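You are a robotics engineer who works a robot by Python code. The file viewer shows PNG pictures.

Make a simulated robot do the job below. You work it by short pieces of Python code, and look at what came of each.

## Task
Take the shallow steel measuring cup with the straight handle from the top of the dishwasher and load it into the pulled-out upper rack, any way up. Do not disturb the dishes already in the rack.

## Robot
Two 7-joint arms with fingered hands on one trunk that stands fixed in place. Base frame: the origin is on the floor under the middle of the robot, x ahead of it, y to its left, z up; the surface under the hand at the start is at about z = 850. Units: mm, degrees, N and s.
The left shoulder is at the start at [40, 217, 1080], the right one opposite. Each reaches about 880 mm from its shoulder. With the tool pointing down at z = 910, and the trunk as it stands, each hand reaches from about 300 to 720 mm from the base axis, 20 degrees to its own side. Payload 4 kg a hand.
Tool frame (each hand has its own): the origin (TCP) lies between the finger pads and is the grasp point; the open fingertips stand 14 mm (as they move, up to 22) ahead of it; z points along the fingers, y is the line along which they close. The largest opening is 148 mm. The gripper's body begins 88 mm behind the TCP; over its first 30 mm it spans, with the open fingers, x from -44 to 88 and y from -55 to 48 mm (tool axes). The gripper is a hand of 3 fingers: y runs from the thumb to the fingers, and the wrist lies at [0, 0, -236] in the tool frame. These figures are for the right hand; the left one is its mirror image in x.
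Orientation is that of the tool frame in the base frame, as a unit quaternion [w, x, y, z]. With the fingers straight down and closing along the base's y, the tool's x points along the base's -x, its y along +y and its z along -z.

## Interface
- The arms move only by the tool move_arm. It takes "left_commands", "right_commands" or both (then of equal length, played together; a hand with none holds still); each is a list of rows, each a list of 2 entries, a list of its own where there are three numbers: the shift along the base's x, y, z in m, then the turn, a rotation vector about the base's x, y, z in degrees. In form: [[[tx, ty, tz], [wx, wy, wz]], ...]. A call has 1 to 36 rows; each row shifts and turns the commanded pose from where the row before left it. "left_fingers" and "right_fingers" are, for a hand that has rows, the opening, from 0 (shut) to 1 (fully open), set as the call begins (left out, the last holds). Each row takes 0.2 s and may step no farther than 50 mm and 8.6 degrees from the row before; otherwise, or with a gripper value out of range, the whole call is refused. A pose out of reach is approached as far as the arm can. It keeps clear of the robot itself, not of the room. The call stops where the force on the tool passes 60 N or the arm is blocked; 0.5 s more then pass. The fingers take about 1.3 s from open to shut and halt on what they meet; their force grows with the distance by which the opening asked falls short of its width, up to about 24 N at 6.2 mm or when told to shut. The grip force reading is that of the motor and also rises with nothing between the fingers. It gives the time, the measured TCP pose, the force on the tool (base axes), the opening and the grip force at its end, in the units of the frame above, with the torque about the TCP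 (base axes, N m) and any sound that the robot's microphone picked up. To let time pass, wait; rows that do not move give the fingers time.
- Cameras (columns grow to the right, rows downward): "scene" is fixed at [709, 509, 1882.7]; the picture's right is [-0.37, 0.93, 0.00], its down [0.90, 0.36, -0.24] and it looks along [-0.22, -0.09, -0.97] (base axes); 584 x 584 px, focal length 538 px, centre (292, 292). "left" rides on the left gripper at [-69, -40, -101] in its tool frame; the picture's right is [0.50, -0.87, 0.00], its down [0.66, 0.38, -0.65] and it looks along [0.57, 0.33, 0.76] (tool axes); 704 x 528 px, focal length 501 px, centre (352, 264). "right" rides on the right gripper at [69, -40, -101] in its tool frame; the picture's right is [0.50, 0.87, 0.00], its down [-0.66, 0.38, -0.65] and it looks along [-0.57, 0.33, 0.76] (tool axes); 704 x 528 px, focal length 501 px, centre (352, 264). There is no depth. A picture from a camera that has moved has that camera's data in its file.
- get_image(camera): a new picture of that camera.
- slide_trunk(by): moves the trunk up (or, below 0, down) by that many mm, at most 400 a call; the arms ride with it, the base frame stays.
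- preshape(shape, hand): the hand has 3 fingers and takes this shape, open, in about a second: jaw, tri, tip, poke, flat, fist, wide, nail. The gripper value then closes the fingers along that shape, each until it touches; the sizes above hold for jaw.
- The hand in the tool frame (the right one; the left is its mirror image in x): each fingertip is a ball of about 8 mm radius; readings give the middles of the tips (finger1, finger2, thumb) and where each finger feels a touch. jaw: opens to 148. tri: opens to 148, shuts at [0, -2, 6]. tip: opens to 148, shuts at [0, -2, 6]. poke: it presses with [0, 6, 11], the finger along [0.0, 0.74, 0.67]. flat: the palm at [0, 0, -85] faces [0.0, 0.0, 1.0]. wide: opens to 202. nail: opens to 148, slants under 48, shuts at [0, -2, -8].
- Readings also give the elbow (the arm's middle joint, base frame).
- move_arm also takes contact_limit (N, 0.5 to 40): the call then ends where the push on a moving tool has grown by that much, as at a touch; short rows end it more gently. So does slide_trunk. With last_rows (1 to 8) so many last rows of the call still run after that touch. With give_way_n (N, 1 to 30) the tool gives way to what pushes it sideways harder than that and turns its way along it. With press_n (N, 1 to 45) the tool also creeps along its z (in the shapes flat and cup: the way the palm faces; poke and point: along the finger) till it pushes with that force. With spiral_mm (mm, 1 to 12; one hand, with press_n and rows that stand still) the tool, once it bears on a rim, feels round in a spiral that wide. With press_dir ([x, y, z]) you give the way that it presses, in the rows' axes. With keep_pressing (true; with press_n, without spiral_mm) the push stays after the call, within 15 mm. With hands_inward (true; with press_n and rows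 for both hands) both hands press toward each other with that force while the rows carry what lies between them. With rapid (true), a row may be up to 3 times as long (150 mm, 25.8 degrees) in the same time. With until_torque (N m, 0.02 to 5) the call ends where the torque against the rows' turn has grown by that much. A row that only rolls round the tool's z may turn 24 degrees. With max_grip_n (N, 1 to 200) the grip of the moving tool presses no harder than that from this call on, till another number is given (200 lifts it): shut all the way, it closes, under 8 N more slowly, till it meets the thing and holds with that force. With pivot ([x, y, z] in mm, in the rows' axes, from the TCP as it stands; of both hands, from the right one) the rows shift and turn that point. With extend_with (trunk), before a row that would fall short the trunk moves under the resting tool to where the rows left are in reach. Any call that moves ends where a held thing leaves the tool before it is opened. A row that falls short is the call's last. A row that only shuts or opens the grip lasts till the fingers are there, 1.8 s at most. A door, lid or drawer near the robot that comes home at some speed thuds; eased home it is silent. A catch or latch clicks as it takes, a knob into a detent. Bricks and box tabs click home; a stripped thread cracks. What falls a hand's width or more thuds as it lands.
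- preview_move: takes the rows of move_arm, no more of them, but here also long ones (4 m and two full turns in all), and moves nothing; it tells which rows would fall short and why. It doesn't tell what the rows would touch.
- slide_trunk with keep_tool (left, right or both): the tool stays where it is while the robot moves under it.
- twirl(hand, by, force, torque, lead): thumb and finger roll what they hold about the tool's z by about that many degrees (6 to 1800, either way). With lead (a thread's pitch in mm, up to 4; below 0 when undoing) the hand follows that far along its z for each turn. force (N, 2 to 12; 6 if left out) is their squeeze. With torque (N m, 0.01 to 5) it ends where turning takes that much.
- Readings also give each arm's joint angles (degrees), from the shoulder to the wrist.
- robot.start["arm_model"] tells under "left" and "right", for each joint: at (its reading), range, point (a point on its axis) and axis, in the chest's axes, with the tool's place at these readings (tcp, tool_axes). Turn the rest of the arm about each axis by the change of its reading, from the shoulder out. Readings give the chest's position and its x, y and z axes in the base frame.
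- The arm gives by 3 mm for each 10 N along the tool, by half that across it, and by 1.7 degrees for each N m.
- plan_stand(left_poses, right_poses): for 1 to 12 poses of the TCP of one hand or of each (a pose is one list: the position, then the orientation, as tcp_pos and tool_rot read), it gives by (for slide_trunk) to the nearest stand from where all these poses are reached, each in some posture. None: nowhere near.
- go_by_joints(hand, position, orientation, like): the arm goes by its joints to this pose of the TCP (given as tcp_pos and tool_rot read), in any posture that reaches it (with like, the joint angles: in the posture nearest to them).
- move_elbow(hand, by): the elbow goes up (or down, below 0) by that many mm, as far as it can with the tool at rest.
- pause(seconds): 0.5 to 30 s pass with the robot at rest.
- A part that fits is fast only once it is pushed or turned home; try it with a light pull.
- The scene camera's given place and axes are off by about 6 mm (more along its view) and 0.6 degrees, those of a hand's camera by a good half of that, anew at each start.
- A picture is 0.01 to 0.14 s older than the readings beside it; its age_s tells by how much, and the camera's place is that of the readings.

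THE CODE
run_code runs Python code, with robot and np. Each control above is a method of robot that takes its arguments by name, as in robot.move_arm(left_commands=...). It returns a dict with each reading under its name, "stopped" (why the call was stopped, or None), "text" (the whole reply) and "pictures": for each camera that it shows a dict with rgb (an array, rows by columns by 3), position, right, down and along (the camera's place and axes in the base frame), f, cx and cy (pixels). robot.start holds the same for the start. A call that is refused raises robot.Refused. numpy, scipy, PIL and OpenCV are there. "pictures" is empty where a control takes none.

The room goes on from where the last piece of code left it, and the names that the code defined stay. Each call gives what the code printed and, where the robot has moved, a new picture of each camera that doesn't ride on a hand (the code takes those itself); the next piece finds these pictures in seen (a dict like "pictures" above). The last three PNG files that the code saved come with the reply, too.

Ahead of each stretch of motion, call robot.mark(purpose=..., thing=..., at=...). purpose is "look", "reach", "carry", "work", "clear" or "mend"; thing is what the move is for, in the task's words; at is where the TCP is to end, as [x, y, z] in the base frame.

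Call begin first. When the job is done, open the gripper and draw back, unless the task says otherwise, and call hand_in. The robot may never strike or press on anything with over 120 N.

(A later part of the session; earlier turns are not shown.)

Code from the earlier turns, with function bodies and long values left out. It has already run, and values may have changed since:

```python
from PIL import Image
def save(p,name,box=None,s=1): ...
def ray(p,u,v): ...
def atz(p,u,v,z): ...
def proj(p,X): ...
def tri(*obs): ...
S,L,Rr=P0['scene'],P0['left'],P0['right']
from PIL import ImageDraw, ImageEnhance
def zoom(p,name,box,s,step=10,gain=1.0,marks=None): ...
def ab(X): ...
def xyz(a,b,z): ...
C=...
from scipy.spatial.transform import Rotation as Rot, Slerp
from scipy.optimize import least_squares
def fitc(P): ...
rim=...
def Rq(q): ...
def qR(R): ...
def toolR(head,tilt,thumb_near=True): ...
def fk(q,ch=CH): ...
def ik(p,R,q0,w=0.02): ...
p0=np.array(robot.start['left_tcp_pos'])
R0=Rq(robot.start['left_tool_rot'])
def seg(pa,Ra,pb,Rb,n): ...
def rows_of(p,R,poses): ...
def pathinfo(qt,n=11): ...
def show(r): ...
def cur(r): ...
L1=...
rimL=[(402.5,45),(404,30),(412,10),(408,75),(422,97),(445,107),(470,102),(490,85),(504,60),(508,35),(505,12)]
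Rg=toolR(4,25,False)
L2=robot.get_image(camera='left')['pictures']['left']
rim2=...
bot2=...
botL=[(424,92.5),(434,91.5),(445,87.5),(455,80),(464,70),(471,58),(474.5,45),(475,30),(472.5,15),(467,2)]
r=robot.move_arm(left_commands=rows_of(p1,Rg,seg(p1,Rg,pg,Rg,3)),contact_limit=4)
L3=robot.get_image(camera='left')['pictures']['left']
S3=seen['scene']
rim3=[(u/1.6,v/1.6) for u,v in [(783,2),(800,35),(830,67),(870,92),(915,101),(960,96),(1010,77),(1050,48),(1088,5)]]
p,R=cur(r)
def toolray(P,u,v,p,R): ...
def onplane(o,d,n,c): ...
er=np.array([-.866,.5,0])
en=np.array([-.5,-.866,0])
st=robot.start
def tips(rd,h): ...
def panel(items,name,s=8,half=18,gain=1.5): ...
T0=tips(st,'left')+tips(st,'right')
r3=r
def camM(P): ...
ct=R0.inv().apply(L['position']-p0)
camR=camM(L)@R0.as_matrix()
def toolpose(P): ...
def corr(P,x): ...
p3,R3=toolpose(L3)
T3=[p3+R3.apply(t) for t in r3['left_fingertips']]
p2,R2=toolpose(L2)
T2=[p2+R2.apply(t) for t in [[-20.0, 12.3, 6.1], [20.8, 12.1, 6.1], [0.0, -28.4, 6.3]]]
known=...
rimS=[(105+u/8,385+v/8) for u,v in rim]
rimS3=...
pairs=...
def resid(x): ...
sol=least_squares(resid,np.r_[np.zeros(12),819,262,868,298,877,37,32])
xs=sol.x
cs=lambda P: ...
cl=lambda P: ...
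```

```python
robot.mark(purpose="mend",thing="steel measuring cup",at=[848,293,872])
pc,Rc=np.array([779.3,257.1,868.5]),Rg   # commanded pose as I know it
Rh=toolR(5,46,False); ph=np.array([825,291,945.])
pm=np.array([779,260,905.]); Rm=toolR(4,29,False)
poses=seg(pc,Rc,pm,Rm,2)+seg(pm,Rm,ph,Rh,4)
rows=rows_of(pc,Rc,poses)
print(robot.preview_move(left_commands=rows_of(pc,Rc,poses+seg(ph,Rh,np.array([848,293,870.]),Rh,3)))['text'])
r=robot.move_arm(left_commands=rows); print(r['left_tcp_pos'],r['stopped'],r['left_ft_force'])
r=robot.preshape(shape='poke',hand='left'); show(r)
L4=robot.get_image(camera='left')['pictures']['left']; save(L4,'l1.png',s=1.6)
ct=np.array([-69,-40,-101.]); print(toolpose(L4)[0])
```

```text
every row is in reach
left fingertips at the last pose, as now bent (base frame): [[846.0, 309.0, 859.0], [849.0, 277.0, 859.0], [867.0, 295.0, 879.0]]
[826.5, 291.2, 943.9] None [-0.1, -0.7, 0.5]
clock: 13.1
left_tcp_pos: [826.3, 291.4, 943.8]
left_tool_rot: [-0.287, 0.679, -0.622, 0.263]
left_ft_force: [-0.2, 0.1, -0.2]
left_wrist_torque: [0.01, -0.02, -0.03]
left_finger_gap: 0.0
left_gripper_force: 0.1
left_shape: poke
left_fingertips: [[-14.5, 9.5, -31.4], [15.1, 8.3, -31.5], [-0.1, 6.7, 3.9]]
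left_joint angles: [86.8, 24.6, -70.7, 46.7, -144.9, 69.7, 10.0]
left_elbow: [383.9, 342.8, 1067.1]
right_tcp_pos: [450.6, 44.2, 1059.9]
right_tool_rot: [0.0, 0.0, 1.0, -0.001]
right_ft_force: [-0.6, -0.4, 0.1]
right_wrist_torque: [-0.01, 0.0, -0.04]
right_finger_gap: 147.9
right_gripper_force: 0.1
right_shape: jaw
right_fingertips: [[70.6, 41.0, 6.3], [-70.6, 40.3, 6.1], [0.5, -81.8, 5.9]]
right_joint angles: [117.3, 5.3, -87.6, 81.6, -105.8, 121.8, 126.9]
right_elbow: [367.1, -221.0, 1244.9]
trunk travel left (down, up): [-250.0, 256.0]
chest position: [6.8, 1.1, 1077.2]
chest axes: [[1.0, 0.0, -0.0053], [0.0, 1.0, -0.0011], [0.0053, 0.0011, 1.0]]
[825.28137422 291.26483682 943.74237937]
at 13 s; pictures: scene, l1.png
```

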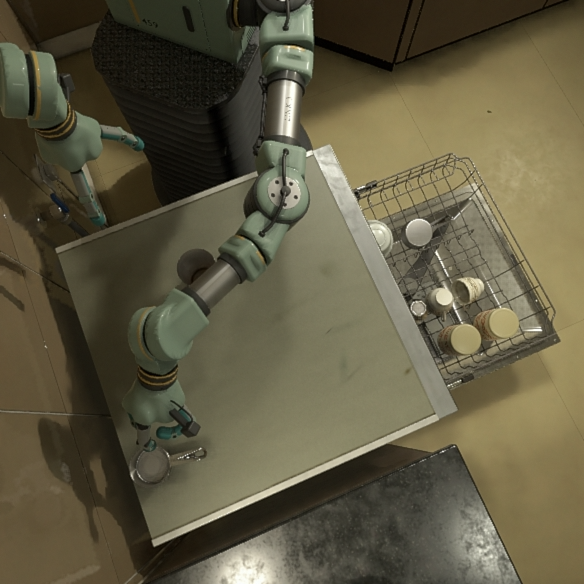

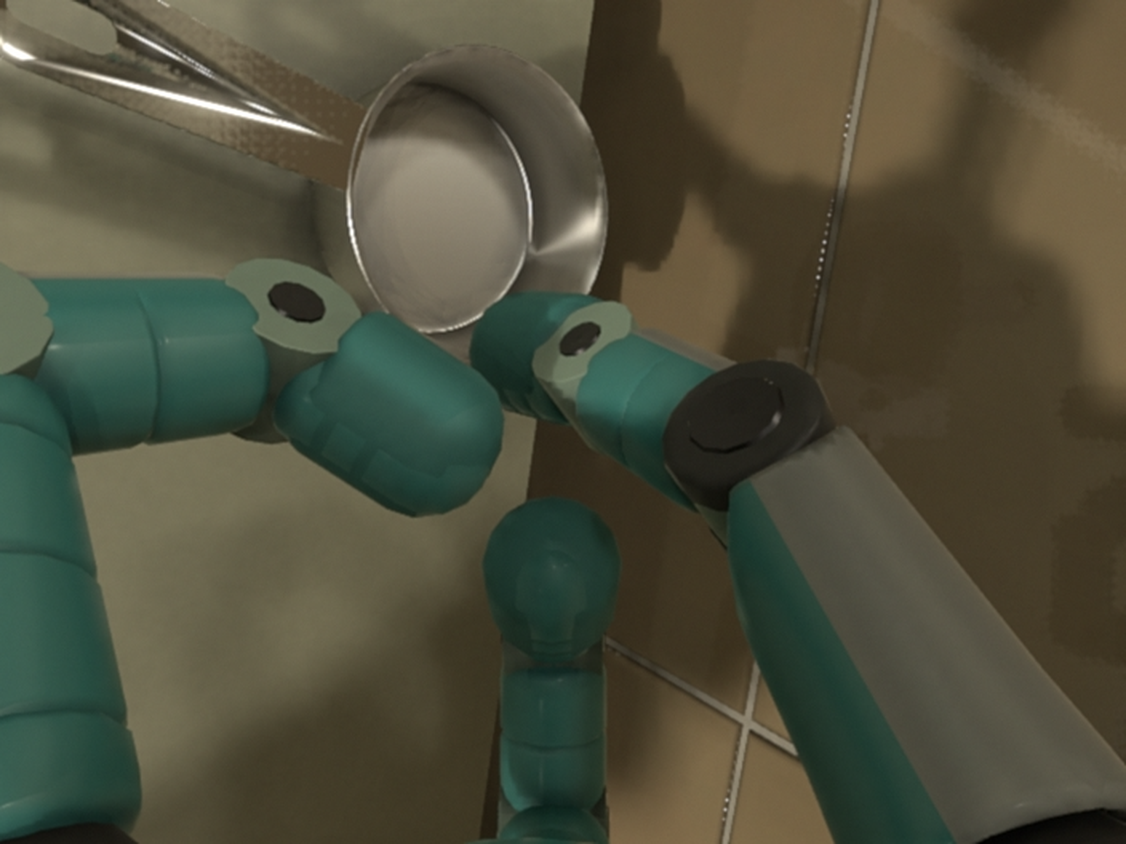

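```python
rim4=[(u/1.6,v/1.6) for u,v in [(346,200),(350,160),(365,115),(392,77),(430,53),(475,43),(520,55),(560,85),(590,135),(605,185),(606,230),(595,280),(352,245),(368,288),(385,312)]]
bot4=[(u/1.6,v/1.6) for u,v in [(410,326),(435,332),(465,325),(505,297),(523,265),(531,220),(527,180),(512,143),(490,113),(460,92),(420,83)]]
for z in (872,875,878): print(z,fitc([atz(L4,u,v,z) for u,v in rim4]),fitc([atz(cl(L4),u,v,z) for u,v in rim4])[:2],fitc([atz(L3,u,v,z) for u,v in rim3])[:2])
for z in (848,851): print(z,fitc([atz(L4,u,v,z) for u,v in bot4]))
p,R=toolpose(L4)
for t in r['left_fingertips']: print(proj(L4,p+R.apply(t))*1.6)
for nm,uv in dict(distal=(296,302),middle=(-30,315)).items():
    o,d=toolray(L4,uv[0]/1.6,uv[1]/1.6,p,R)
    X=onplane(o,d,en,9.5); print('f1',nm,round(X@er,1),round(X[2],1))
for nm,uv in dict(distal=(580,339),middle=(735,415)).items():
    o,d=toolray(L4,uv[0]/1.6,uv[1]/1.6,p,R); print('thumb',nm,onplane(o,d,np.array([1,0,0]),-9.5).round(1))
print('handle',[atz(L4,u/1.6,v/1.6,875).round() for u,v in [(346,189),(20,70),(365,105),(160,0)]])
```

```text
872 (array([870.3, 295.3]), np.float64(37.8), array([ 0. , -0.1,  0. ,  0.1, -0.2,  0.2,  0.1,  0.1, -0.5, -0.1, -0. ,  0.3, -0. ,  0.1, -0.2])) (array([869.1, 291. ]), np.float64(36.9)) (array([870.1, 297.5]), np.float64(38.1))
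875 (array([868.6, 296.4]), np.float64(37.2), array([ 0. , -0.1,  0. ,  0.1, -0.2,  0.2,  0.1,  0.1, -0.5, -0.1, -0. ,  0.3, -0. ,  0.1, -0.2])) (array([867.4, 292.1]), np.float64(36.3)) (array([867.1, 298.3]), np.float64(37.0))
878 (array([866.9, 297.4]), np.float64(36.5), array([ 0. , -0.1,  0. ,  0.1, -0.2,  0.2,  0.1,  0.1, -0.5, -0.1, -0. ,  0.3, -0. ,  0.1, -0.2])) (array([865.7, 293.2]), np.float64(35.6)) (array([864.2, 299.1]), np.float64(35.9))
848 (array([868.8, 296.7]), np.float64(31.8), array([-0.6,  0.3,  0. ,  0.4,  0.2, -0.3, -0.2, -0.3,  0.1,  0.2,  0.2]))
851 (array([867.4, 297.6]), np.float64(31.3), array([-0.6,  0.3,  0. ,  0.4,  0.2, -0.3, -0.2, -0.3,  0.1,  0.2,  0.2]))
[437.4915285  494.15880622]
[564.51815299 615.5865671 ]
[527.24204814 387.76965214]
f1 distal 41.5 -20.7
f1 middle 65.3 -41.7
thumb distal [-9.5 -8.5 -4.5]
thumb middle [ -9.5 -27.7 -33. ]
handle [array([840., 321., 875.]), array([804., 367., 875.]), array([855., 332., 875.]), array([831., 365., 875.])]
at 13 s; pictures: none, as the robot has not moved
```

```python
pc,Rc=ph,Rh
Rk=toolR(12,48.5,False); tb=np.array([851,290,868.]); pk=tb-Rk.apply([0,6.7,3.9]); print(pk)
p1=pk+[0,0,26]
poses=seg(pc,Rc,p1,Rk,4)
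print(robot.preview_move(left_commands=rows_of(pc,Rc,poses+seg(p1,Rk,pk,Rk,3)))['text'])
r=robot.move_arm(left_commands=rows_of(pc,Rc,poses)); print(r['left_tcp_pos'],r['stopped'],r['left_ft_force'],r.get('left_touch'))
r=robot.move_arm(left_commands=rows_of(p1,Rk,seg(p1,Rk,pk,Rk,5)),contact_limit=2.5); show(r)
L5=robot.get_image(camera='left')['pictures']['left']; save(L5,'l1.png',s=1.6)
print(toolpose(L5)[0])
```

```text
[852.48544137 290.31574031 875.60222152]
every row is in reach
left fingertips at the last pose, as now bent (base frame): [[822.0, 299.0, 889.0], [829.0, 270.0, 890.0], [853.0, 290.0, 868.0]]
[853.1, 291.3, 900.2] None [-0.5, -0.2, 1.0] None
clock: 17.0
left_tcp_pos: [853.8, 289.4, 876.3]
left_tool_rot: [-0.32, 0.71, -0.572, 0.259]
left_ft_force: [0.0, -0.6, -0.2]
left_wrist_torque: [0.0, 0.0, 0.02]
left_finger_gap: 0.0
left_gripper_force: 0.0
left_shape: poke
left_fingertips: [[-16.2, 9.2, -31.5], [17.5, 9.2, -32.5], [-0.1, 0.2, 6.5]]
left_joint angles: [82.8, 15.5, -73.2, 30.0, -147.0, 56.4, 20.3]
left_elbow: [399.3, 287.1, 1040.0]
right_tcp_pos: [450.6, 44.1, 1059.9]
right_tool_rot: [0.0, 0.0, 1.0, -0.001]
right_ft_force: [-0.5, 0.4, -0.9]
right_wrist_torque: [-0.03, -0.01, 0.03]
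right_finger_gap: 147.9
right_gripper_force: 0.0
right_shape: jaw
right_fingertips: [[70.6, 41.0, 6.3], [-70.6, 40.3, 6.1], [0.5, -81.8, 5.9]]
right_joint angles: [117.4, 5.2, -87.6, 81.4, -105.8, 122.0, 126.7]
right_elbow: [367.1, -221.0, 1244.9]
left joints allow a turn about the tool's z of: [200.0, -160.0]
trunk travel left (down, up): [-246.0, 260.0]
chest position: [3.7, 1.5, 1075.3]
chest axes: [[1.0, 0.0, -0.0054], [0.0, 1.0, -0.001], [0.0054, 0.001, 1.0]]
[851.87616696 289.08173021 875.04204511]
at 17 s; pictures: scene, l1.png
```

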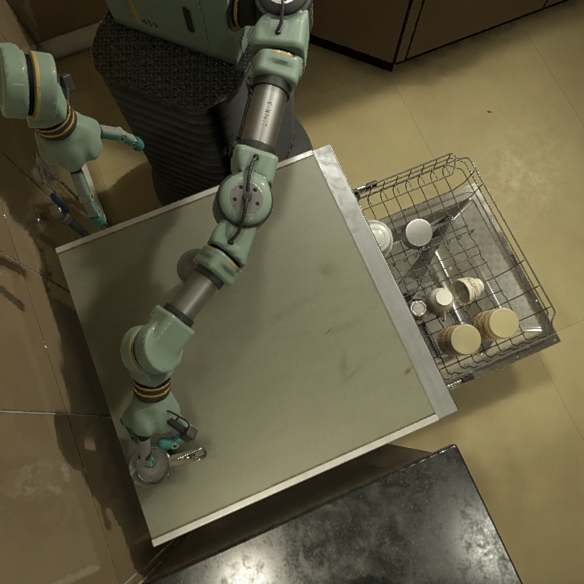

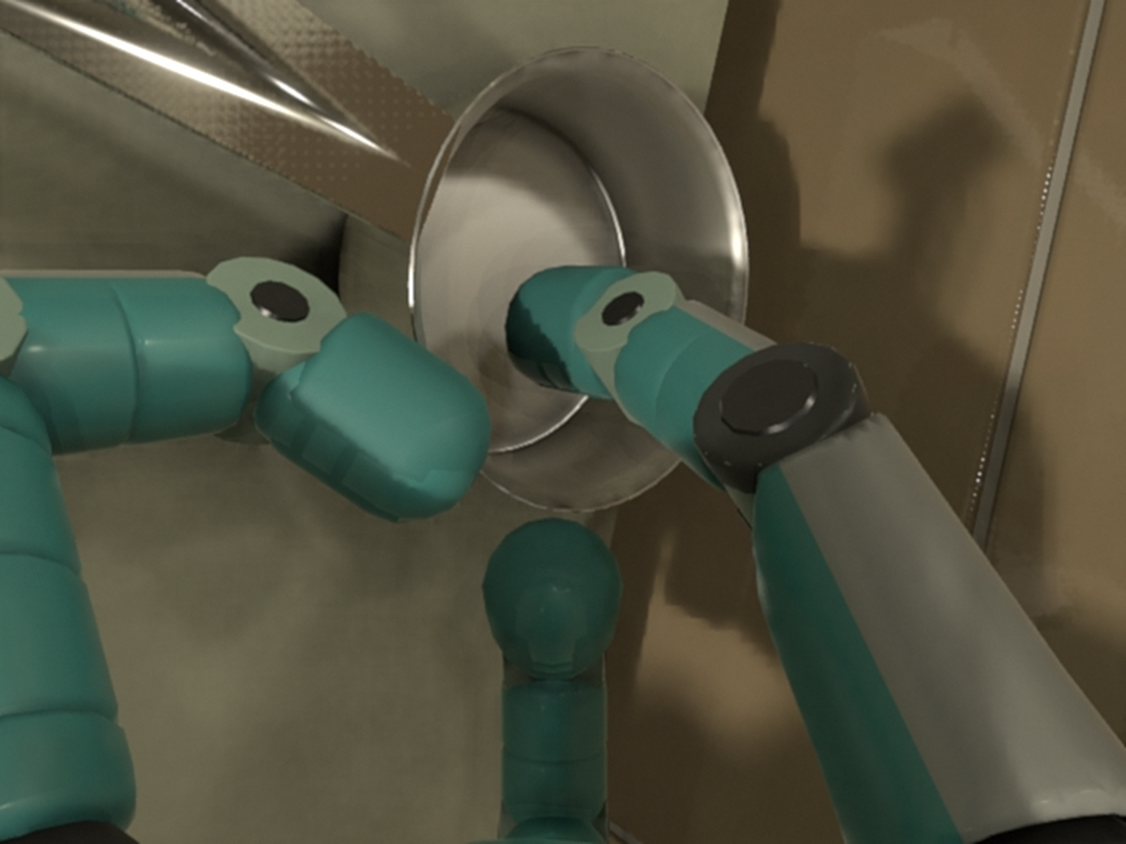

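```python
robot.mark(purpose="mend",thing="steel measuring cup",at=[660,350,874])
pc,Rc=pk,Rk
tt=np.array([0,0.2,6.5]); b0=pc+Rc.apply(tt); b1=np.array([662,350,867.5]); print(b0)
n=16; poses=[]
for s in np.linspace(0,1,n+1)[1:]:
    w=s*s*(3-2*s); Ri=toolR(12+10*w,48.5-30*w,False); b=b0+(b1-b0)*w; b[2]=b0[2]+(b1[2]-b0[2])*min(1,w*3)
    poses.append((b-Ri.apply(tt),Ri))
rows=rows_of(pc,Rc,poses)
pv=robot.preview_move(left_commands=rows); print(pv['text'])
if 'every row is in reach' in pv['text']:
    r=robot.move_arm(left_commands=rows); show(r); pc,Rc=poses[-1]
    L6=robot.get_image(camera='left')['pictures']['left']; save(L6,'l1.png',s=1.6)
    print(toolpose(L6)[0],pc)
```

```text
[857.11764339 291.30034525 871.14540006]
every row is in reach
left fingertips at the last pose, as now bent (base frame): [[638.0, 357.0, 901.0], [650.0, 326.0, 902.0], [663.0, 350.0, 868.0]]
clock: 21.5
left_tcp_pos: [660.6, 349.6, 872.4]
left_tool_rot: [-0.131, 0.819, -0.552, 0.091]
left_ft_force: [-0.1, 0.2, 0.0]
left_wrist_torque: [-0.02, -0.01, 0.0]
left_finger_gap: 0.0
left_gripper_force: 0.1
left_shape: poke
left_fingertips: [[-16.2, 9.2, -31.5], [17.5, 9.2, -32.5], [-0.1, 0.2, 6.5]]
left_joint angles: [91.6, 41.6, -87.7, 72.4, -135.0, 98.7, 23.3]
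left_elbow: [334.4, 436.5, 1082.7]
right_tcp_pos: [450.7, 44.2, 1059.9]
right_tool_rot: [0.0, 0.0, 1.0, -0.001]
right_ft_force: [1.0, 0.6, -0.2]
right_wrist_torque: [-0.04, -0.01, -0.02]
right_finger_gap: 147.9
right_gripper_force: 0.0
right_shape: jaw
right_fingertips: [[70.6, 41.0, 6.3], [-70.6, 40.3, 6.1], [0.5, -81.8, 5.9]]
right_joint angles: [117.6, 5.3, -87.6, 81.1, -105.7, 122.1, 126.4]
right_elbow: [362.6, -222.4, 1243.4]
left joints allow a turn about the tool's z of: [200.0, -160.0]
trunk travel left (down, up): [-246.0, 260.0]
chest position: [5.1, 2.0, 1073.4]
chest axes: [[1.0, 0.0, -0.005], [0.0, 1.0, -0.0015], [0.005, 0.0015, 1.0]]
[660.999416   349.08841169 871.37011139] [660.26355567 349.29843095 873.72756469]
at 22 s; pictures: scene, l1.png
```

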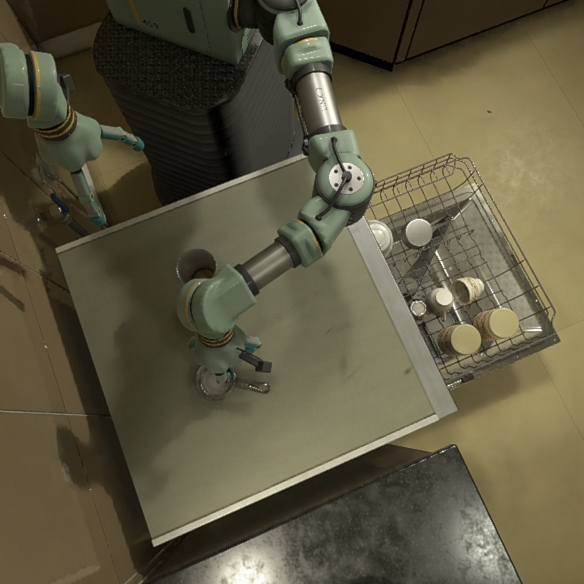

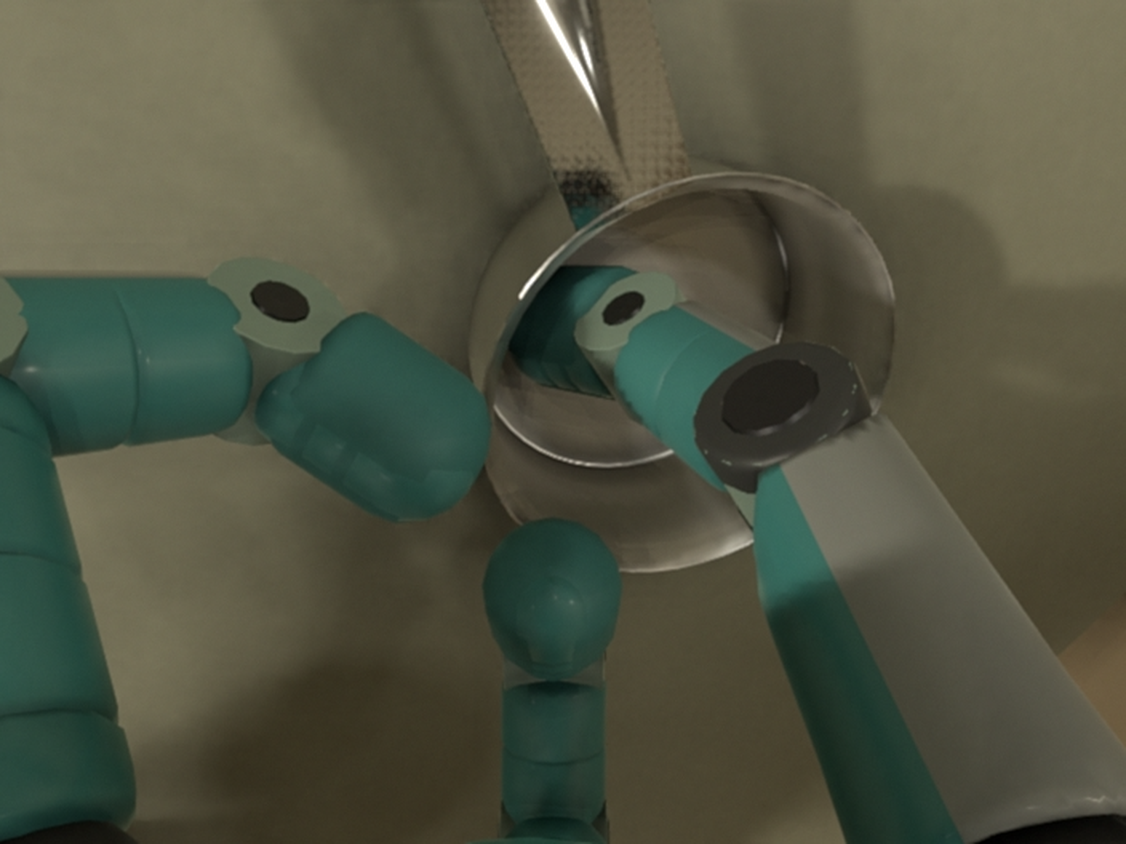

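```python
rim6=[(u/1.6,v/1.6) for u,v in [(485,390),(495,345),(520,295),(570,237),(630,197),(690,176),(745,172),(800,184),(850,213),(882,255),(895,310),(892,365),(878,410),(750,545),(700,565),(650,572),(515,520),(492,480)]]
bot6=[(u/1.6,v/1.6) for u,v in [(497,410),(520,437),(555,457),(595,465),(640,463),(670,453),(781,335),(786,290),(783,245),(765,207)]]
for z in (872,875,878): print(z,fitc([atz(L6,u,v,z) for u,v in rim6]),fitc([atz(cl(L6),u,v,z) for u,v in rim6])[:2])
for z in (848,851): print(z,fitc([atz(L6,u,v,z) for u,v in bot6]))
H=[atz(L6,u/1.6,v/1.6,875) for u,v in [(577,228),(482,0),(692,175),(649,0)]]; print(np.round(H))
d=(H[1]-H[0])+(H[3]-H[2]); print('handle heading',np.degrees(np.arctan2(d[1],d[0])))
p,R=toolpose(L6); print('thumb',p+R.apply(tt))
S6=seen['scene']; zoom(cs(S6),'s1.png',(180,345,290,420),8,gain=1.5)
print(atz(cs(S6),214,382,875),atz(cs(S6),270,388,875))
```

```text
872 (array([683.8, 339.6]), np.float64(37.9), array([-0.5, -0.1,  0.1,  0.3,  0.3,  0.3,  0.1, -0.2, -0.1,  0. , -0.3, -0.2, -0.1,  0.3,  0.4, -0. , -0.1, -0.3])) (array([682.9, 336.1]), np.float64(36.5))
875 (array([682.6, 341.7]), np.float64(36.9), array([-0.5, -0.1,  0.1,  0.3,  0.3,  0.3,  0.1, -0.1, -0.1,  0. , -0.3, -0.2, -0.1,  0.3,  0.4, -0. , -0.1, -0.3])) (array([681.7, 338.2]), np.float64(35.4))
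878 (array([681.4, 343.8]), np.float64(35.8), array([-0.5, -0.1,  0.1,  0.3,  0.3,  0.3,  0.1, -0.1, -0.1,  0. , -0.3, -0.2, -0.1,  0.3,  0.4, -0. , -0.1, -0.3])) (array([680.5, 340.3]), np.float64(34.4))
848 (array([682.2, 342.9]), np.float64(31.7), array([-0.1,  0.1,  0. , -0.1,  0.2,  0.1,  0.1, -0.6,  0.1,  0.3]))
851 (array([681.3, 344.5]), np.float64(31.0), array([-0.1,  0.1,  0. , -0.1,  0.2,  0.1,  0.1, -0.5,  0.1,  0.3]))
[[666. 376. 875.]
 [659. 406. 875.]
 [684. 379. 875.]
 [680. 402. 875.]]
handle heading 102.13507996450114
thumb [662.73376746 349.77701271 865.14051641]
[687.00884012 337.85862181 875.        ] [658.33501335 437.38610053 875.        ]
at 22 s; pictures: s1.png
```

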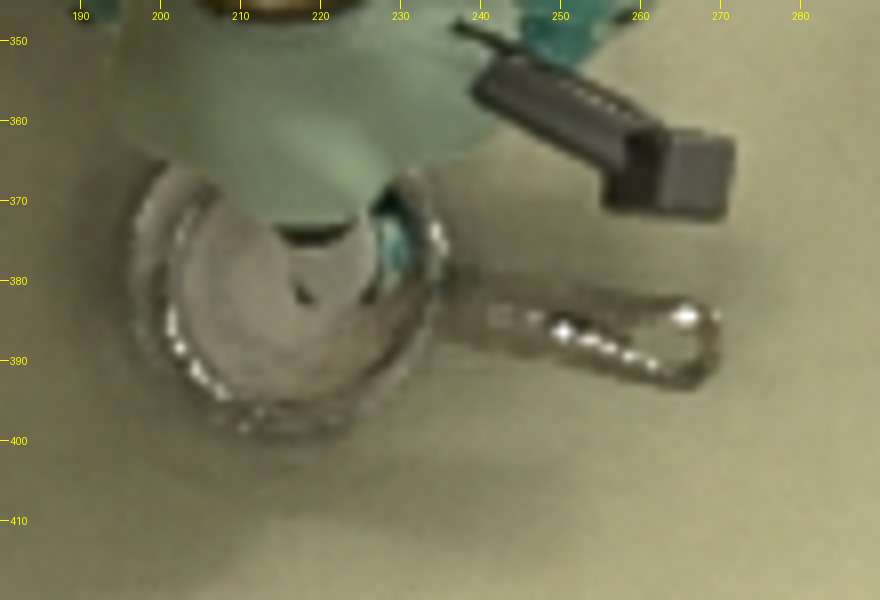

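```python
def toolR2(head,tilt,side):
    R=toolR(head,tilt,False); h=np.array([np.cos(np.radians(head)),np.sin(np.radians(head)),0])
    return Rot.from_rotvec(-h*np.radians(side))*R   # side>0: wrist leans to the left of the heading
Rg=toolR2(90,9,4); print(Rg.apply([0,0,1]))
Cc=np.array([683.5,339.8]); W=np.array([Cc[0],Cc[1]-34.3,865.]); pg=W-Rg.apply([0,-2.8,6.1]); print(pg)
robot.mark(purpose="reach",thing="steel measuring cup",at=list(map(float,pg)))
ph=pg+[0,0,58]
p1=pc+[7,-4,12]; p2=pc+[12,-10,34]
sl=Slerp([0,1],Rot.concatenate([Rc,Rg]))
poses=[(p1,sl(0.0)),(p2,sl(0.05))]
for s in np.linspace(0,1,9)[1:]:
    q=p2+(ph-p2)*s; q[2]=p2[2]+(ph[2]-p2[2])*min(1,2.2*s); poses.append((q,sl(0.05+0.95*s)))
rows=rows_of(pc,Rc,poses); print(max(np.linalg.norm(x[1]) for x in rows))
pv=robot.preview_move(left_commands=rows_of(pc,Rc,poses+seg(ph,Rg,pg,Rg,2))); print(pv['text'])
if 'every row is in reach' in pv['text']:
    r=robot.move_arm(left_commands=rows); print(r['left_tcp_pos'],r['stopped']); pc,Rc=poses[-1]
    r=robot.preshape(shape='jaw',hand='left'); show(r)
    L7=robot.get_image(camera='left')['pictures']['left']; save(L7,'l1.png',s=1.6)
    print(toolpose(L7)[0],pc)
```

```text
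[ 0.06889766  0.15643447 -0.98528238]
[683.11027879 301.78022241 870.57327301]
8.117113617198582
every row is in reach
left fingertips at the last pose, as now bent (base frame): [[667.0, 288.0, 899.0], [699.0, 288.0, 902.0], [685.0, 303.0, 864.0]]
[684.6, 302.0, 927.6] None
clock: 25.5
left_tcp_pos: [684.5, 301.8, 927.4]
left_tool_rot: [-0.078, 0.996, 0.004, 0.034]
left_ft_force: [0.6, -0.5, -0.4]
left_wrist_torque: [0.0, 0.02, 0.02]
left_finger_gap: 146.6
left_gripper_force: 0.1
left_shape: jaw
left_fingertips: [[-70.2, 40.8, 6.3], [70.0, 41.7, 5.8], [-0.1, -81.3, 6.0]]
left_joint angles: [97.9, 19.7, -88.8, 35.9, -139.3, 119.4, 65.0]
left_elbow: [388.3, 314.5, 1123.9]
right_tcp_pos: [450.6, 44.1, 1059.9]
right_tool_rot: [0.0, 0.0, 1.0, -0.001]
right_ft_force: [0.3, -0.2, 1.2]
right_wrist_torque: [0.01, -0.03, -0.02]
right_finger_gap: 147.9
right_gripper_force: 0.1
right_shape: jaw
right_fingertips: [[70.6, 41.0, 6.3], [-70.6, 40.3, 6.1], [0.5, -81.8, 5.9]]
right_joint angles: [117.6, 5.2, -87.6, 81.1, -105.7, 122.1, 126.4]
right_elbow: [362.6, -222.4, 1243.4]
trunk travel left (down, up): [-244.0, 262.0]
chest position: [5.7, 0.1, 1073.6]
chest axes: [[1.0, 0.0, -0.0053], [0.0, 1.0, -0.001], [0.0053, 0.001, 1.0]]
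[684.23238026 300.75520222 926.13100112] [683.11027879 301.78022241 928.57327301]
at 26 s; pictures: scene, l1.png
```

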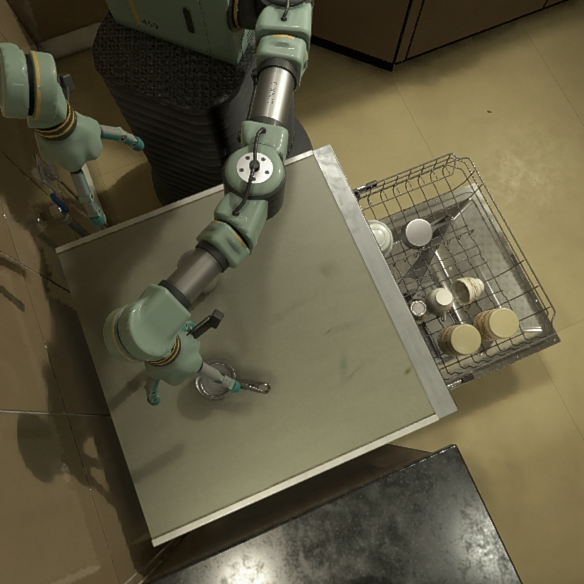

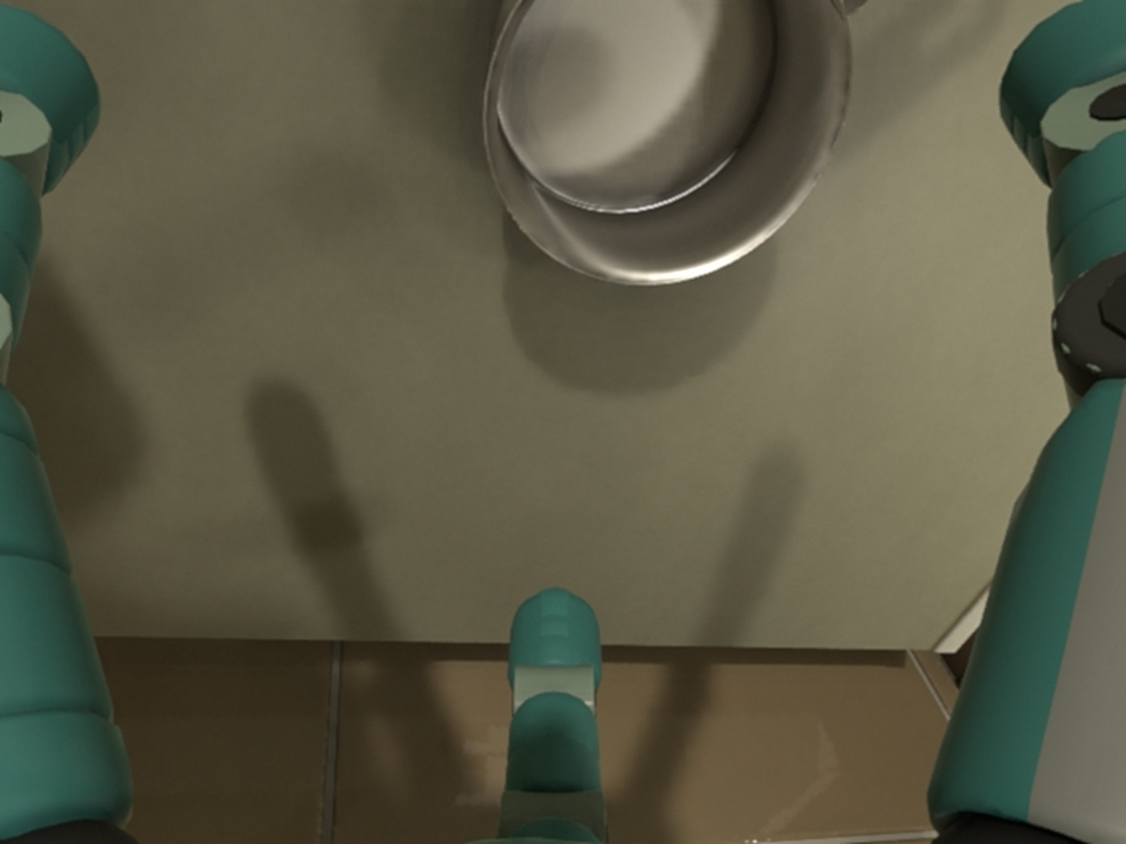

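```python
rim7=[(u/1.6,v/1.6) for u,v in [(517,2),(494,50),(483,110),(488,165),(510,215),(545,253),(595,278),(650,286),(705,275),(760,245),(805,200),(835,145),(851,85),(847,20)]]
bot7=[(u/1.6,v/1.6) for u,v in [(498,105),(510,150),(540,187),(580,207),(620,212),(665,203),(710,180),(745,143),(768,95),(776,45)]]
for z in (872,875,878): print(z,fitc([atz(L7,u,v,z) for u,v in rim7]),fitc([atz(cl(L7),u,v,z) for u,v in rim7])[:2])
for z in (848,851): print(z,fitc([atz(L7,u,v,z) for u,v in bot7]))
```

```text
872 (array([680.5, 338.9]), np.float64(37.4), array([ 0. ,  0.1,  0. ,  0.1, -0.1, -0.1, -0.3,  0.1,  0.2,  0.2,  0.1, -0.2, -0. , -0.1])) (array([685.1, 336.5]), np.float64(36.7))
875 (array([679. , 338.6]), np.float64(36.7), array([ 0. ,  0.1,  0. ,  0.1, -0.1, -0.1, -0.3,  0.1,  0.2,  0.2,  0.1, -0.2, -0. , -0.1])) (array([683.7, 336.2]), np.float64(35.9))
878 (array([677.6, 338.3]), np.float64(36.0), array([ 0. ,  0.1,  0. ,  0.1, -0.1, -0.1, -0.3,  0.1,  0.2,  0.2,  0.1, -0.2, -0. , -0.1])) (array([682.3, 335.9]), np.float64(35.2))
848 (array([678.9, 338.5]), np.float64(31.8), array([-0.5,  0.3,  0.5,  0.1, -0.2, -0.5,  0.1,  0.2,  0. ,  0. ]))
851 (array([677.7, 338.3]), np.float64(31.3), array([-0.5,  0.3,  0.5,  0.1, -0.2, -0.5,  0.1,  0.2,  0. ,  0. ]))
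at 26 s; pictures: none, as the robot has not moved
```

```python
pg=np.array([681,299.5,872.]); p1=pg+[0,0,28]
poses=[(pc+(p1-pc)*s,Rg) for s in (0.05,0.15,0.35,0.6,0.85,1.0)]
r=robot.move_arm(left_commands=rows_of(pc,Rc,poses),left_fingers=0.32); print(r['left_tcp_pos'],r['stopped'],r['left_finger_gap'],r['left_fingertips'],r.get('left_touch'))
r=robot.move_arm(left_commands=rows_of(p1,Rg,seg(p1,Rg,pg,Rg,5)),contact_limit=2.5); show(r); pc=pg
L8=robot.get_image(camera='left')['pictures']['left']; save(L8,'l1.png',s=1.6)
print(toolpose(L8)[0],pc)
```

```text
[682.5, 299.8, 900.1] None 56.5 [[-29.1, 16.8, 5.8], [28.9, 17.5, 6.2], [0.1, -39.9, 5.7]] None
clock: 29.0
left_tcp_pos: [682.3, 300.9, 870.7]
left_tool_rot: [-0.078, 0.996, 0.004, 0.034]
left_ft_force: [0.3, 0.2, -0.1]
left_wrist_torque: [0.01, 0.0, -0.02]
left_finger_gap: 46.0
left_gripper_force: 0.1
left_shape: jaw
left_fingertips: [[-26.9, 16.8, 6.1], [27.4, 16.0, 6.0], [-0.2, -31.9, 6.2]]
left_joint angles: [92.1, 22.2, -86.7, 41.7, -139.4, 114.2, 71.7]
left_elbow: [387.8, 324.8, 1084.6]
right_tcp_pos: [450.6, 44.2, 1059.9]
right_tool_rot: [0.0, 0.0, 1.0, -0.001]
right_ft_force: [-0.1, 0.0, 0.3]
right_wrist_torque: [0.03, 0.02, -0.02]
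right_finger_gap: 147.9
right_gripper_force: 0.2
right_shape: jaw
right_fingertips: [[70.6, 41.0, 6.3], [-70.6, 40.3, 6.1], [0.5, -81.8, 5.9]]
right_joint angles: [117.6, 5.2, -87.6, 81.1, -105.7, 122.1, 126.4]
right_elbow: [362.6, -222.4, 1243.4]
left joints allow a turn about the tool's z of: [250.0, -110.0]
trunk travel left (down, up): [-244.0, 262.0]
chest position: [5.7, 0.2, 1073.6]
chest axes: [[1.0, 0.0, -0.0053], [0.0, 1.0, -0.0011], [0.0053, 0.0011, 1.0]]
[681.04671475 301.55471295 872.36041482] [681.  299.5 872. ]
at 29 s; pictures: scene, l1.png
```

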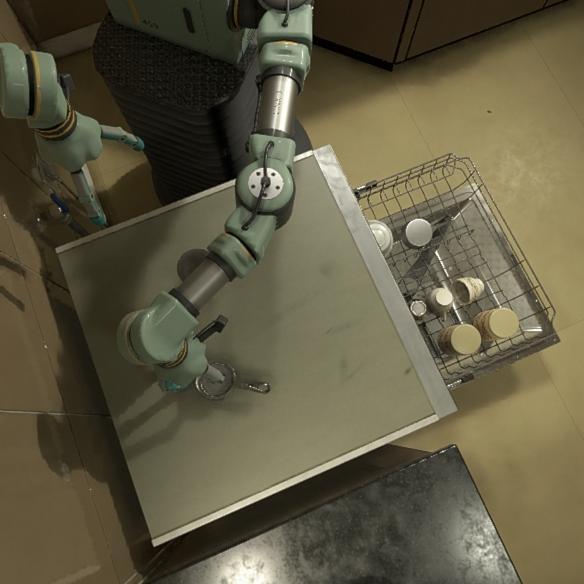

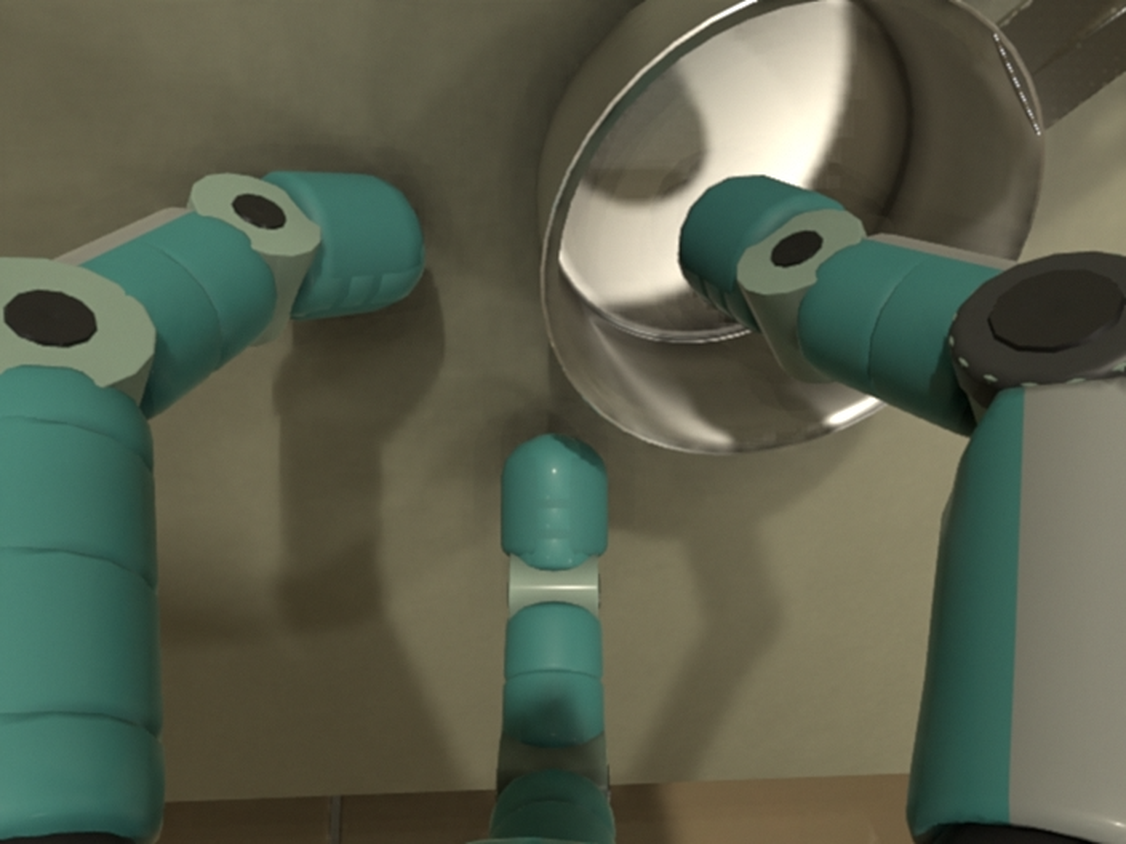

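```python
Z=[[0,0,0],[0,0,0]]
r=robot.move_arm(left_commands=[[[0,0,-0.002],[0,0,0]],Z,Z,Z,Z],left_fingers=0.0,max_grip_n=16); show(r); pc=pc+[0,0,-2]
L9=robot.get_image(camera='left')['pictures']['left']; save(L9,'l1.png',s=1.6)
print(toolpose(L9)[0],pc)
```

```text
clock: 30.5
left_tcp_pos: [683.1, 299.4, 870.3]
left_tool_rot: [-0.078, 0.996, 0.004, 0.034]
left_ft_force: [0.4, 0.2, 0.8]
left_mean force: [-0.05, 0.08, 0.07]
left_wrist_torque: [0.0, -0.01, 0.0]
left_finger_gap: 0.0
left_gripper_force: 4.8
left_shape: jaw
left_fingertips: [[-9.8, 5.9, 7.0], [10.2, 5.7, 6.7], [0.1, -8.7, 7.0]]
left_touch: [[-9.3, 0.3, 7.0], [9.1, 0.4, 6.9], [-0.4, -2.8, 7.2]]
left_joint angles: [92.0, 21.9, -86.7, 41.3, -139.4, 113.9, 71.7]
left_elbow: [393.0, 322.7, 1087.4]
right_tcp_pos: [450.5, 44.1, 1060.0]
right_tool_rot: [0.0, 0.0, 1.0, -0.001]
right_ft_force: [-0.1, 0.0, 0.8]
right_mean force: [0.18, 0.02, -0.02]
right_wrist_torque: [0.0, 0.0, 0.04]
right_finger_gap: 147.9
right_gripper_force: 0.0
right_shape: jaw
right_fingertips: [[70.6, 41.0, 6.3], [-70.6, 40.3, 6.1], [0.5, -81.8, 5.9]]
right_joint angles: [117.6, 5.2, -87.6, 81.1, -105.7, 122.1, 126.4]
right_elbow: [362.6, -222.4, 1243.4]
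left joints allow a turn about the tool's z of: [250.0, -110.0]
trunk travel left (down, up): [-244.0, 262.0]
chest position: [5.6, 0.1, 1073.6]
chest axes: [[1.0, 0.0, -0.0052], [0.0, 1.0, -0.0011], [0.0052, 0.0011, 1.0]]
[681.61797273 298.7279233  869.52025009] [681.  299.5 870. ]
at 30 s; pictures: scene, l1.png
```

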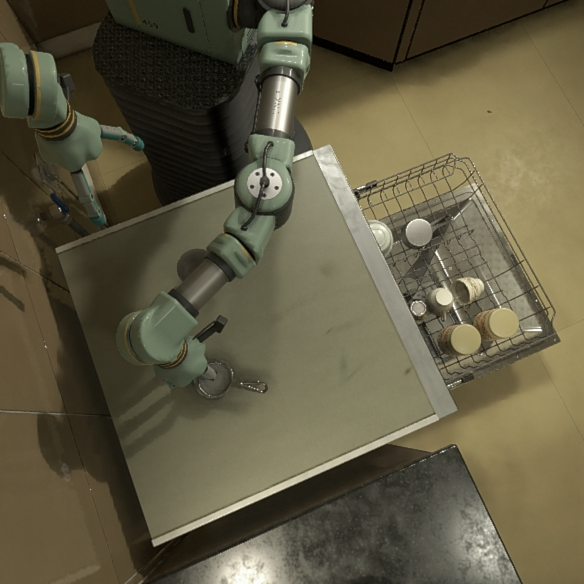

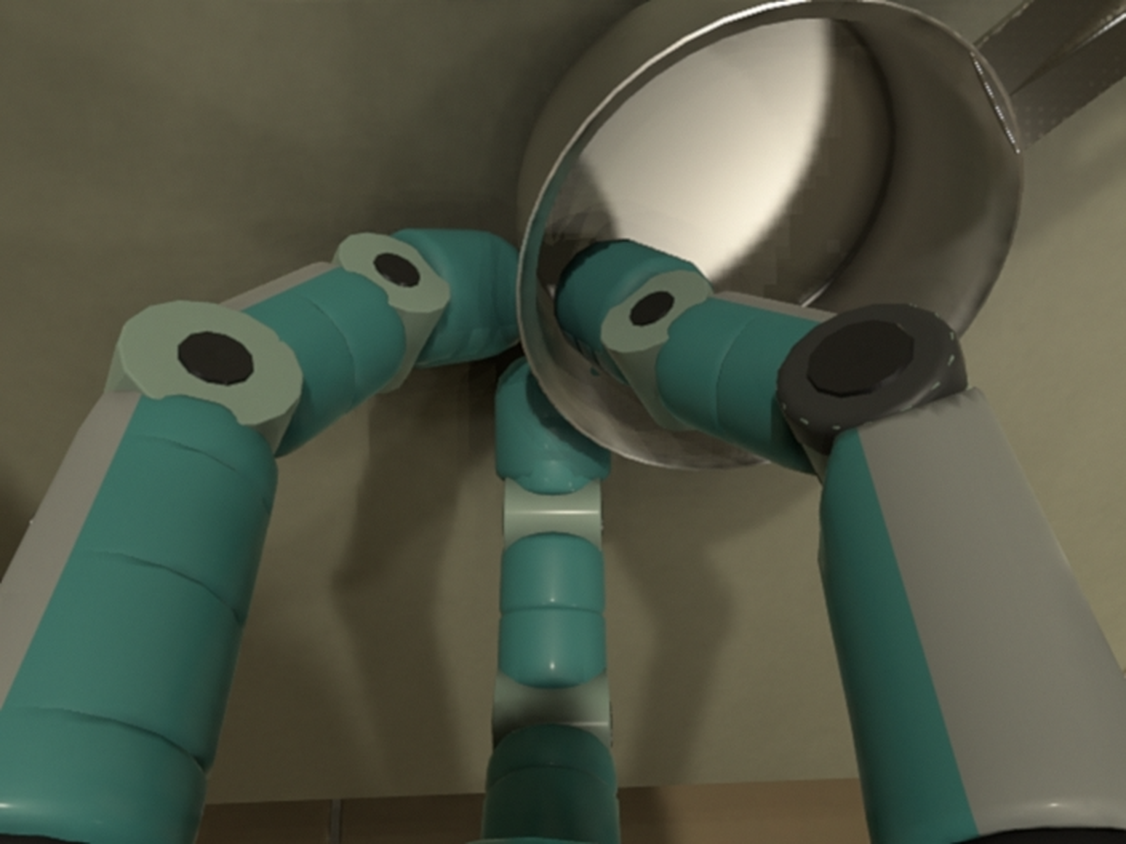

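```python
pG,RG=toolpose(L9); pG=(pG+np.array(r['left_tcp_pos']))/2
rim9=[(u/1.6,v/1.6) for u,v in [(516,290),(524,235),(555,165),(610,97),(690,35),(790,0),(880,3),(960,35),(1005,95),(1023,175),(1012,255),(975,322),(530,365),(570,422),(630,458),(700,470),(765,461)]]
print(fitc([atz(L9,u,v,875) for u,v in rim9]))
robot.mark(purpose="carry",thing="steel measuring cup",at=[147,763,568])
poses=[(pc+[-1,1,8],Rg),(pc+[-4,4,26],Rg),(pc+[-12,13,48],Rg)]
r=robot.move_arm(left_commands=rows_of(pc,Rg,poses)); show(r); pc,Rc=poses[-1]
L10=robot.get_image(camera='left')['pictures']['left']; save(L10,'l1.png',s=1.6)
def carry(pc,Rc,end,dyaw,n):
    P=[pc,pc+np.array([-110,130,35.]),np.array([end[0]+150,end[1]-60,955.]),np.array(end,float)]
    out=[]
    for s in np.linspace(0,1,n+1)[1:]:
        w=0.5*s+0.5*s*s*(3-2*s)
        q=(1-w)**3*P[0]+3*(1-w)**2*w*P[1]+3*(1-w)*w*w*P[2]+w**3*P[3]
        out.append((q,Rot.from_rotvec([0,0,np.radians(dyaw*s)])*Rc))
    return out
cp=carry(pc,Rc,[200,745,865],-149,20)
rows=rows_of(pc,Rc,cp); print(max(np.linalg.norm(x[0]) for x in rows))
print(robot.preview_move(left_commands=rows)['text'])
Rp=cp[-1][1]
print(robot.preview_move(left_commands=rows_of(pc,Rc,cp+seg(cp[-1][0],Rp,np.array([147,763,700.]),Rp,4)+seg(np.array([147,763,700.]),Rp,np.array([147,763,550.]),Rp,5)))['text'])
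q=np.array(r['left_joint angles'])
for a,b in cp:
    q,e=ik(a,b,q); print(a.round(),ab(a),q.round(),fk(q)[2][3].round())
```

```text
(array([679.4, 334.3]), np.float64(37.0), array([ 0.2,  0.2,  0. , -0.2,  0.1,  0. , -0.3, -0. , -0.3, -0.2,  0.6,  0.4,  0.1,  0. ,  0. , -0.1, -0.6]))
clock: 32.4
left_tcp_pos: [666.9, 312.6, 916.3]
left_tool_rot: [-0.078, 0.996, 0.004, 0.034]
left_ft_force: [0.2, -0.6, 0.0]
left_wrist_torque: [-0.02, -0.02, -0.02]
left_finger_gap: 2.6
left_gripper_force: 11.3
left_shape: jaw
left_fingertips: [[-4.9, 5.1, 3.7], [7.2, 4.9, 5.6], [0.6, -9.3, 5.7]]
left_touch: [[-4.3, -0.2, 7.1], [4.8, 0.7, 5.2], [-0.6, -4.3, 6.1]]
left_joint angles: [97.1, 25.6, -88.8, 47.1, -138.9, 119.5, 70.3]
left_elbow: [381.3, 348.3, 1118.2]
right_tcp_pos: [450.8, 44.1, 1059.9]
right_tool_rot: [0.0, 0.0, 1.0, -0.001]
right_ft_force: [-0.1, 0.4, -0.1]
right_wrist_torque: [0.0, -0.04, 0.02]
right_finger_gap: 147.9
right_gripper_force: 0.0
right_shape: jaw
right_fingertips: [[70.6, 41.0, 6.3], [-70.6, 40.3, 6.1], [0.5, -81.8, 5.9]]
right_joint angles: [117.6, 5.2, -87.6, 81.1, -105.7, 122.1, 126.4]
right_elbow: [362.6, -222.4, 1243.4]
left joints allow a turn about the tool's z of: [250.0, -110.0]
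trunk travel left (down, up): [-250.0, 256.0]
chest position: [5.8, 0.2, 1073.6]
chest axes: [[1.0, 0.0, -0.0054], [0.0, 1.0, -0.0011], [0.0054, 0.0011, 1.0]]
0.04483477222940954
every row is in reach
left fingertips at the last pose, as now bent (base frame): [[203.0, 751.0, 860.0], [192.0, 744.0, 859.0], [206.0, 736.0, 860.0]]
left hand would fall short: row 28, 29 (row 28: the arm is stretched; short by 6.0 mm and 0.0 degrees; the last pose is in reach with the trunk moved by -50.0 mm; with extend_with the robot looks for a place from which the rows are in reach)
left fingertips at the last pose, as now bent (base frame): [[150.0, 769.0, 545.0], [139.0, 762.0, 545.0], [154.0, 754.0, 545.0]]
[659. 324. 921.] [ 695. -237.  921.] [  96.   29.  -89.   51. -138.  117.   65.] [ 372.  367. 1119.]
[647. 339. 924.] [ 697. -218.  924.] [  97.   34.  -89.   58. -136.  117.   60.] [ 359.  394. 1120.]
[631. 357. 928.] [ 699. -194.  928.] [  97.   39.  -89.   64. -135.  116.   54.] [ 341.  422. 1121.]
[613. 379. 931.] [ 701. -165.  931.] [  98.   44.  -89.   70. -134.  115.   48.] [ 321.  449. 1122.]
[591. 403. 935.] [ 703. -133.  935.] [  99.   50.  -89.   75. -132.  114.   40.] [ 296.  476. 1122.]
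[567. 431. 937.] [705. -96. 937.] [ 100.   56.  -90.   80. -130.  113.   32.] [ 268.  501. 1122.]
[540. 460. 939.] [707. -57. 939.] [ 101.   62.  -90.   83. -128.  113.   22.] [ 236.  524. 1120.]
[511. 491. 940.] [709. -14. 940.] [ 103.   68.  -91.   85. -127.  112.   12.] [ 203.  543. 1117.]
[481. 523. 940.] [710.  30. 940.] [ 105.   73.  -92.   87. -126.  113.   -0.] [ 170.  558. 1113.]
[450. 555. 938.] [710.  75. 938.] [ 106.   79.  -93.   87. -125.  114.  -14.] [ 138.  569. 1107.]
[418. 586. 935.] [710. 119. 935.] [ 107.   84.  -94.   86. -125.  116.  -28.] [ 108.  576. 1100.]
[386. 616. 931.] [708. 162. 931.] [ 108.   88.  -94.   83. -126.  118.  -43.] [  83.  581. 1093.]
[355. 643. 925.] [705. 204. 925.] [ 108.   91.  -93.   81. -128.  121.  -57.] [  62.  583. 1086.]
[325. 667. 917.] [702. 242. 917.] [ 108.   94.  -92.   77. -129.  123.  -72.] [  45.  583. 1081.]
[297. 688. 909.] [697. 276. 909.] [ 106.   96.  -91.   74. -130.  125.  -86.] [  32.  583. 1078.]
[272. 706. 900.] [692. 307. 900.] [ 104.   98.  -90.   70. -131.  125.  -99.] [  22.  583. 1076.]
[249. 720. 890.] [686. 333. 890.] [ 102.   99.  -90.   67. -131.  126. -111.] [  15.  582. 1076.]
[229. 731. 881.] [679. 355. 881.] [ 100.  100.  -90.   64. -131.  126. -123.] [  10.  582. 1076.]
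[213. 739. 873.] [673. 372. 873.] [  98.  100.  -90.   62. -130.  125. -133.] [   6.  582. 1076.]
[200. 745. 865.] [668. 385. 865.] [  97.  100.  -90.   60. -129.  125. -142.] [   4.  582. 1076.]
at 32 s; pictures: scene, l1.png
```

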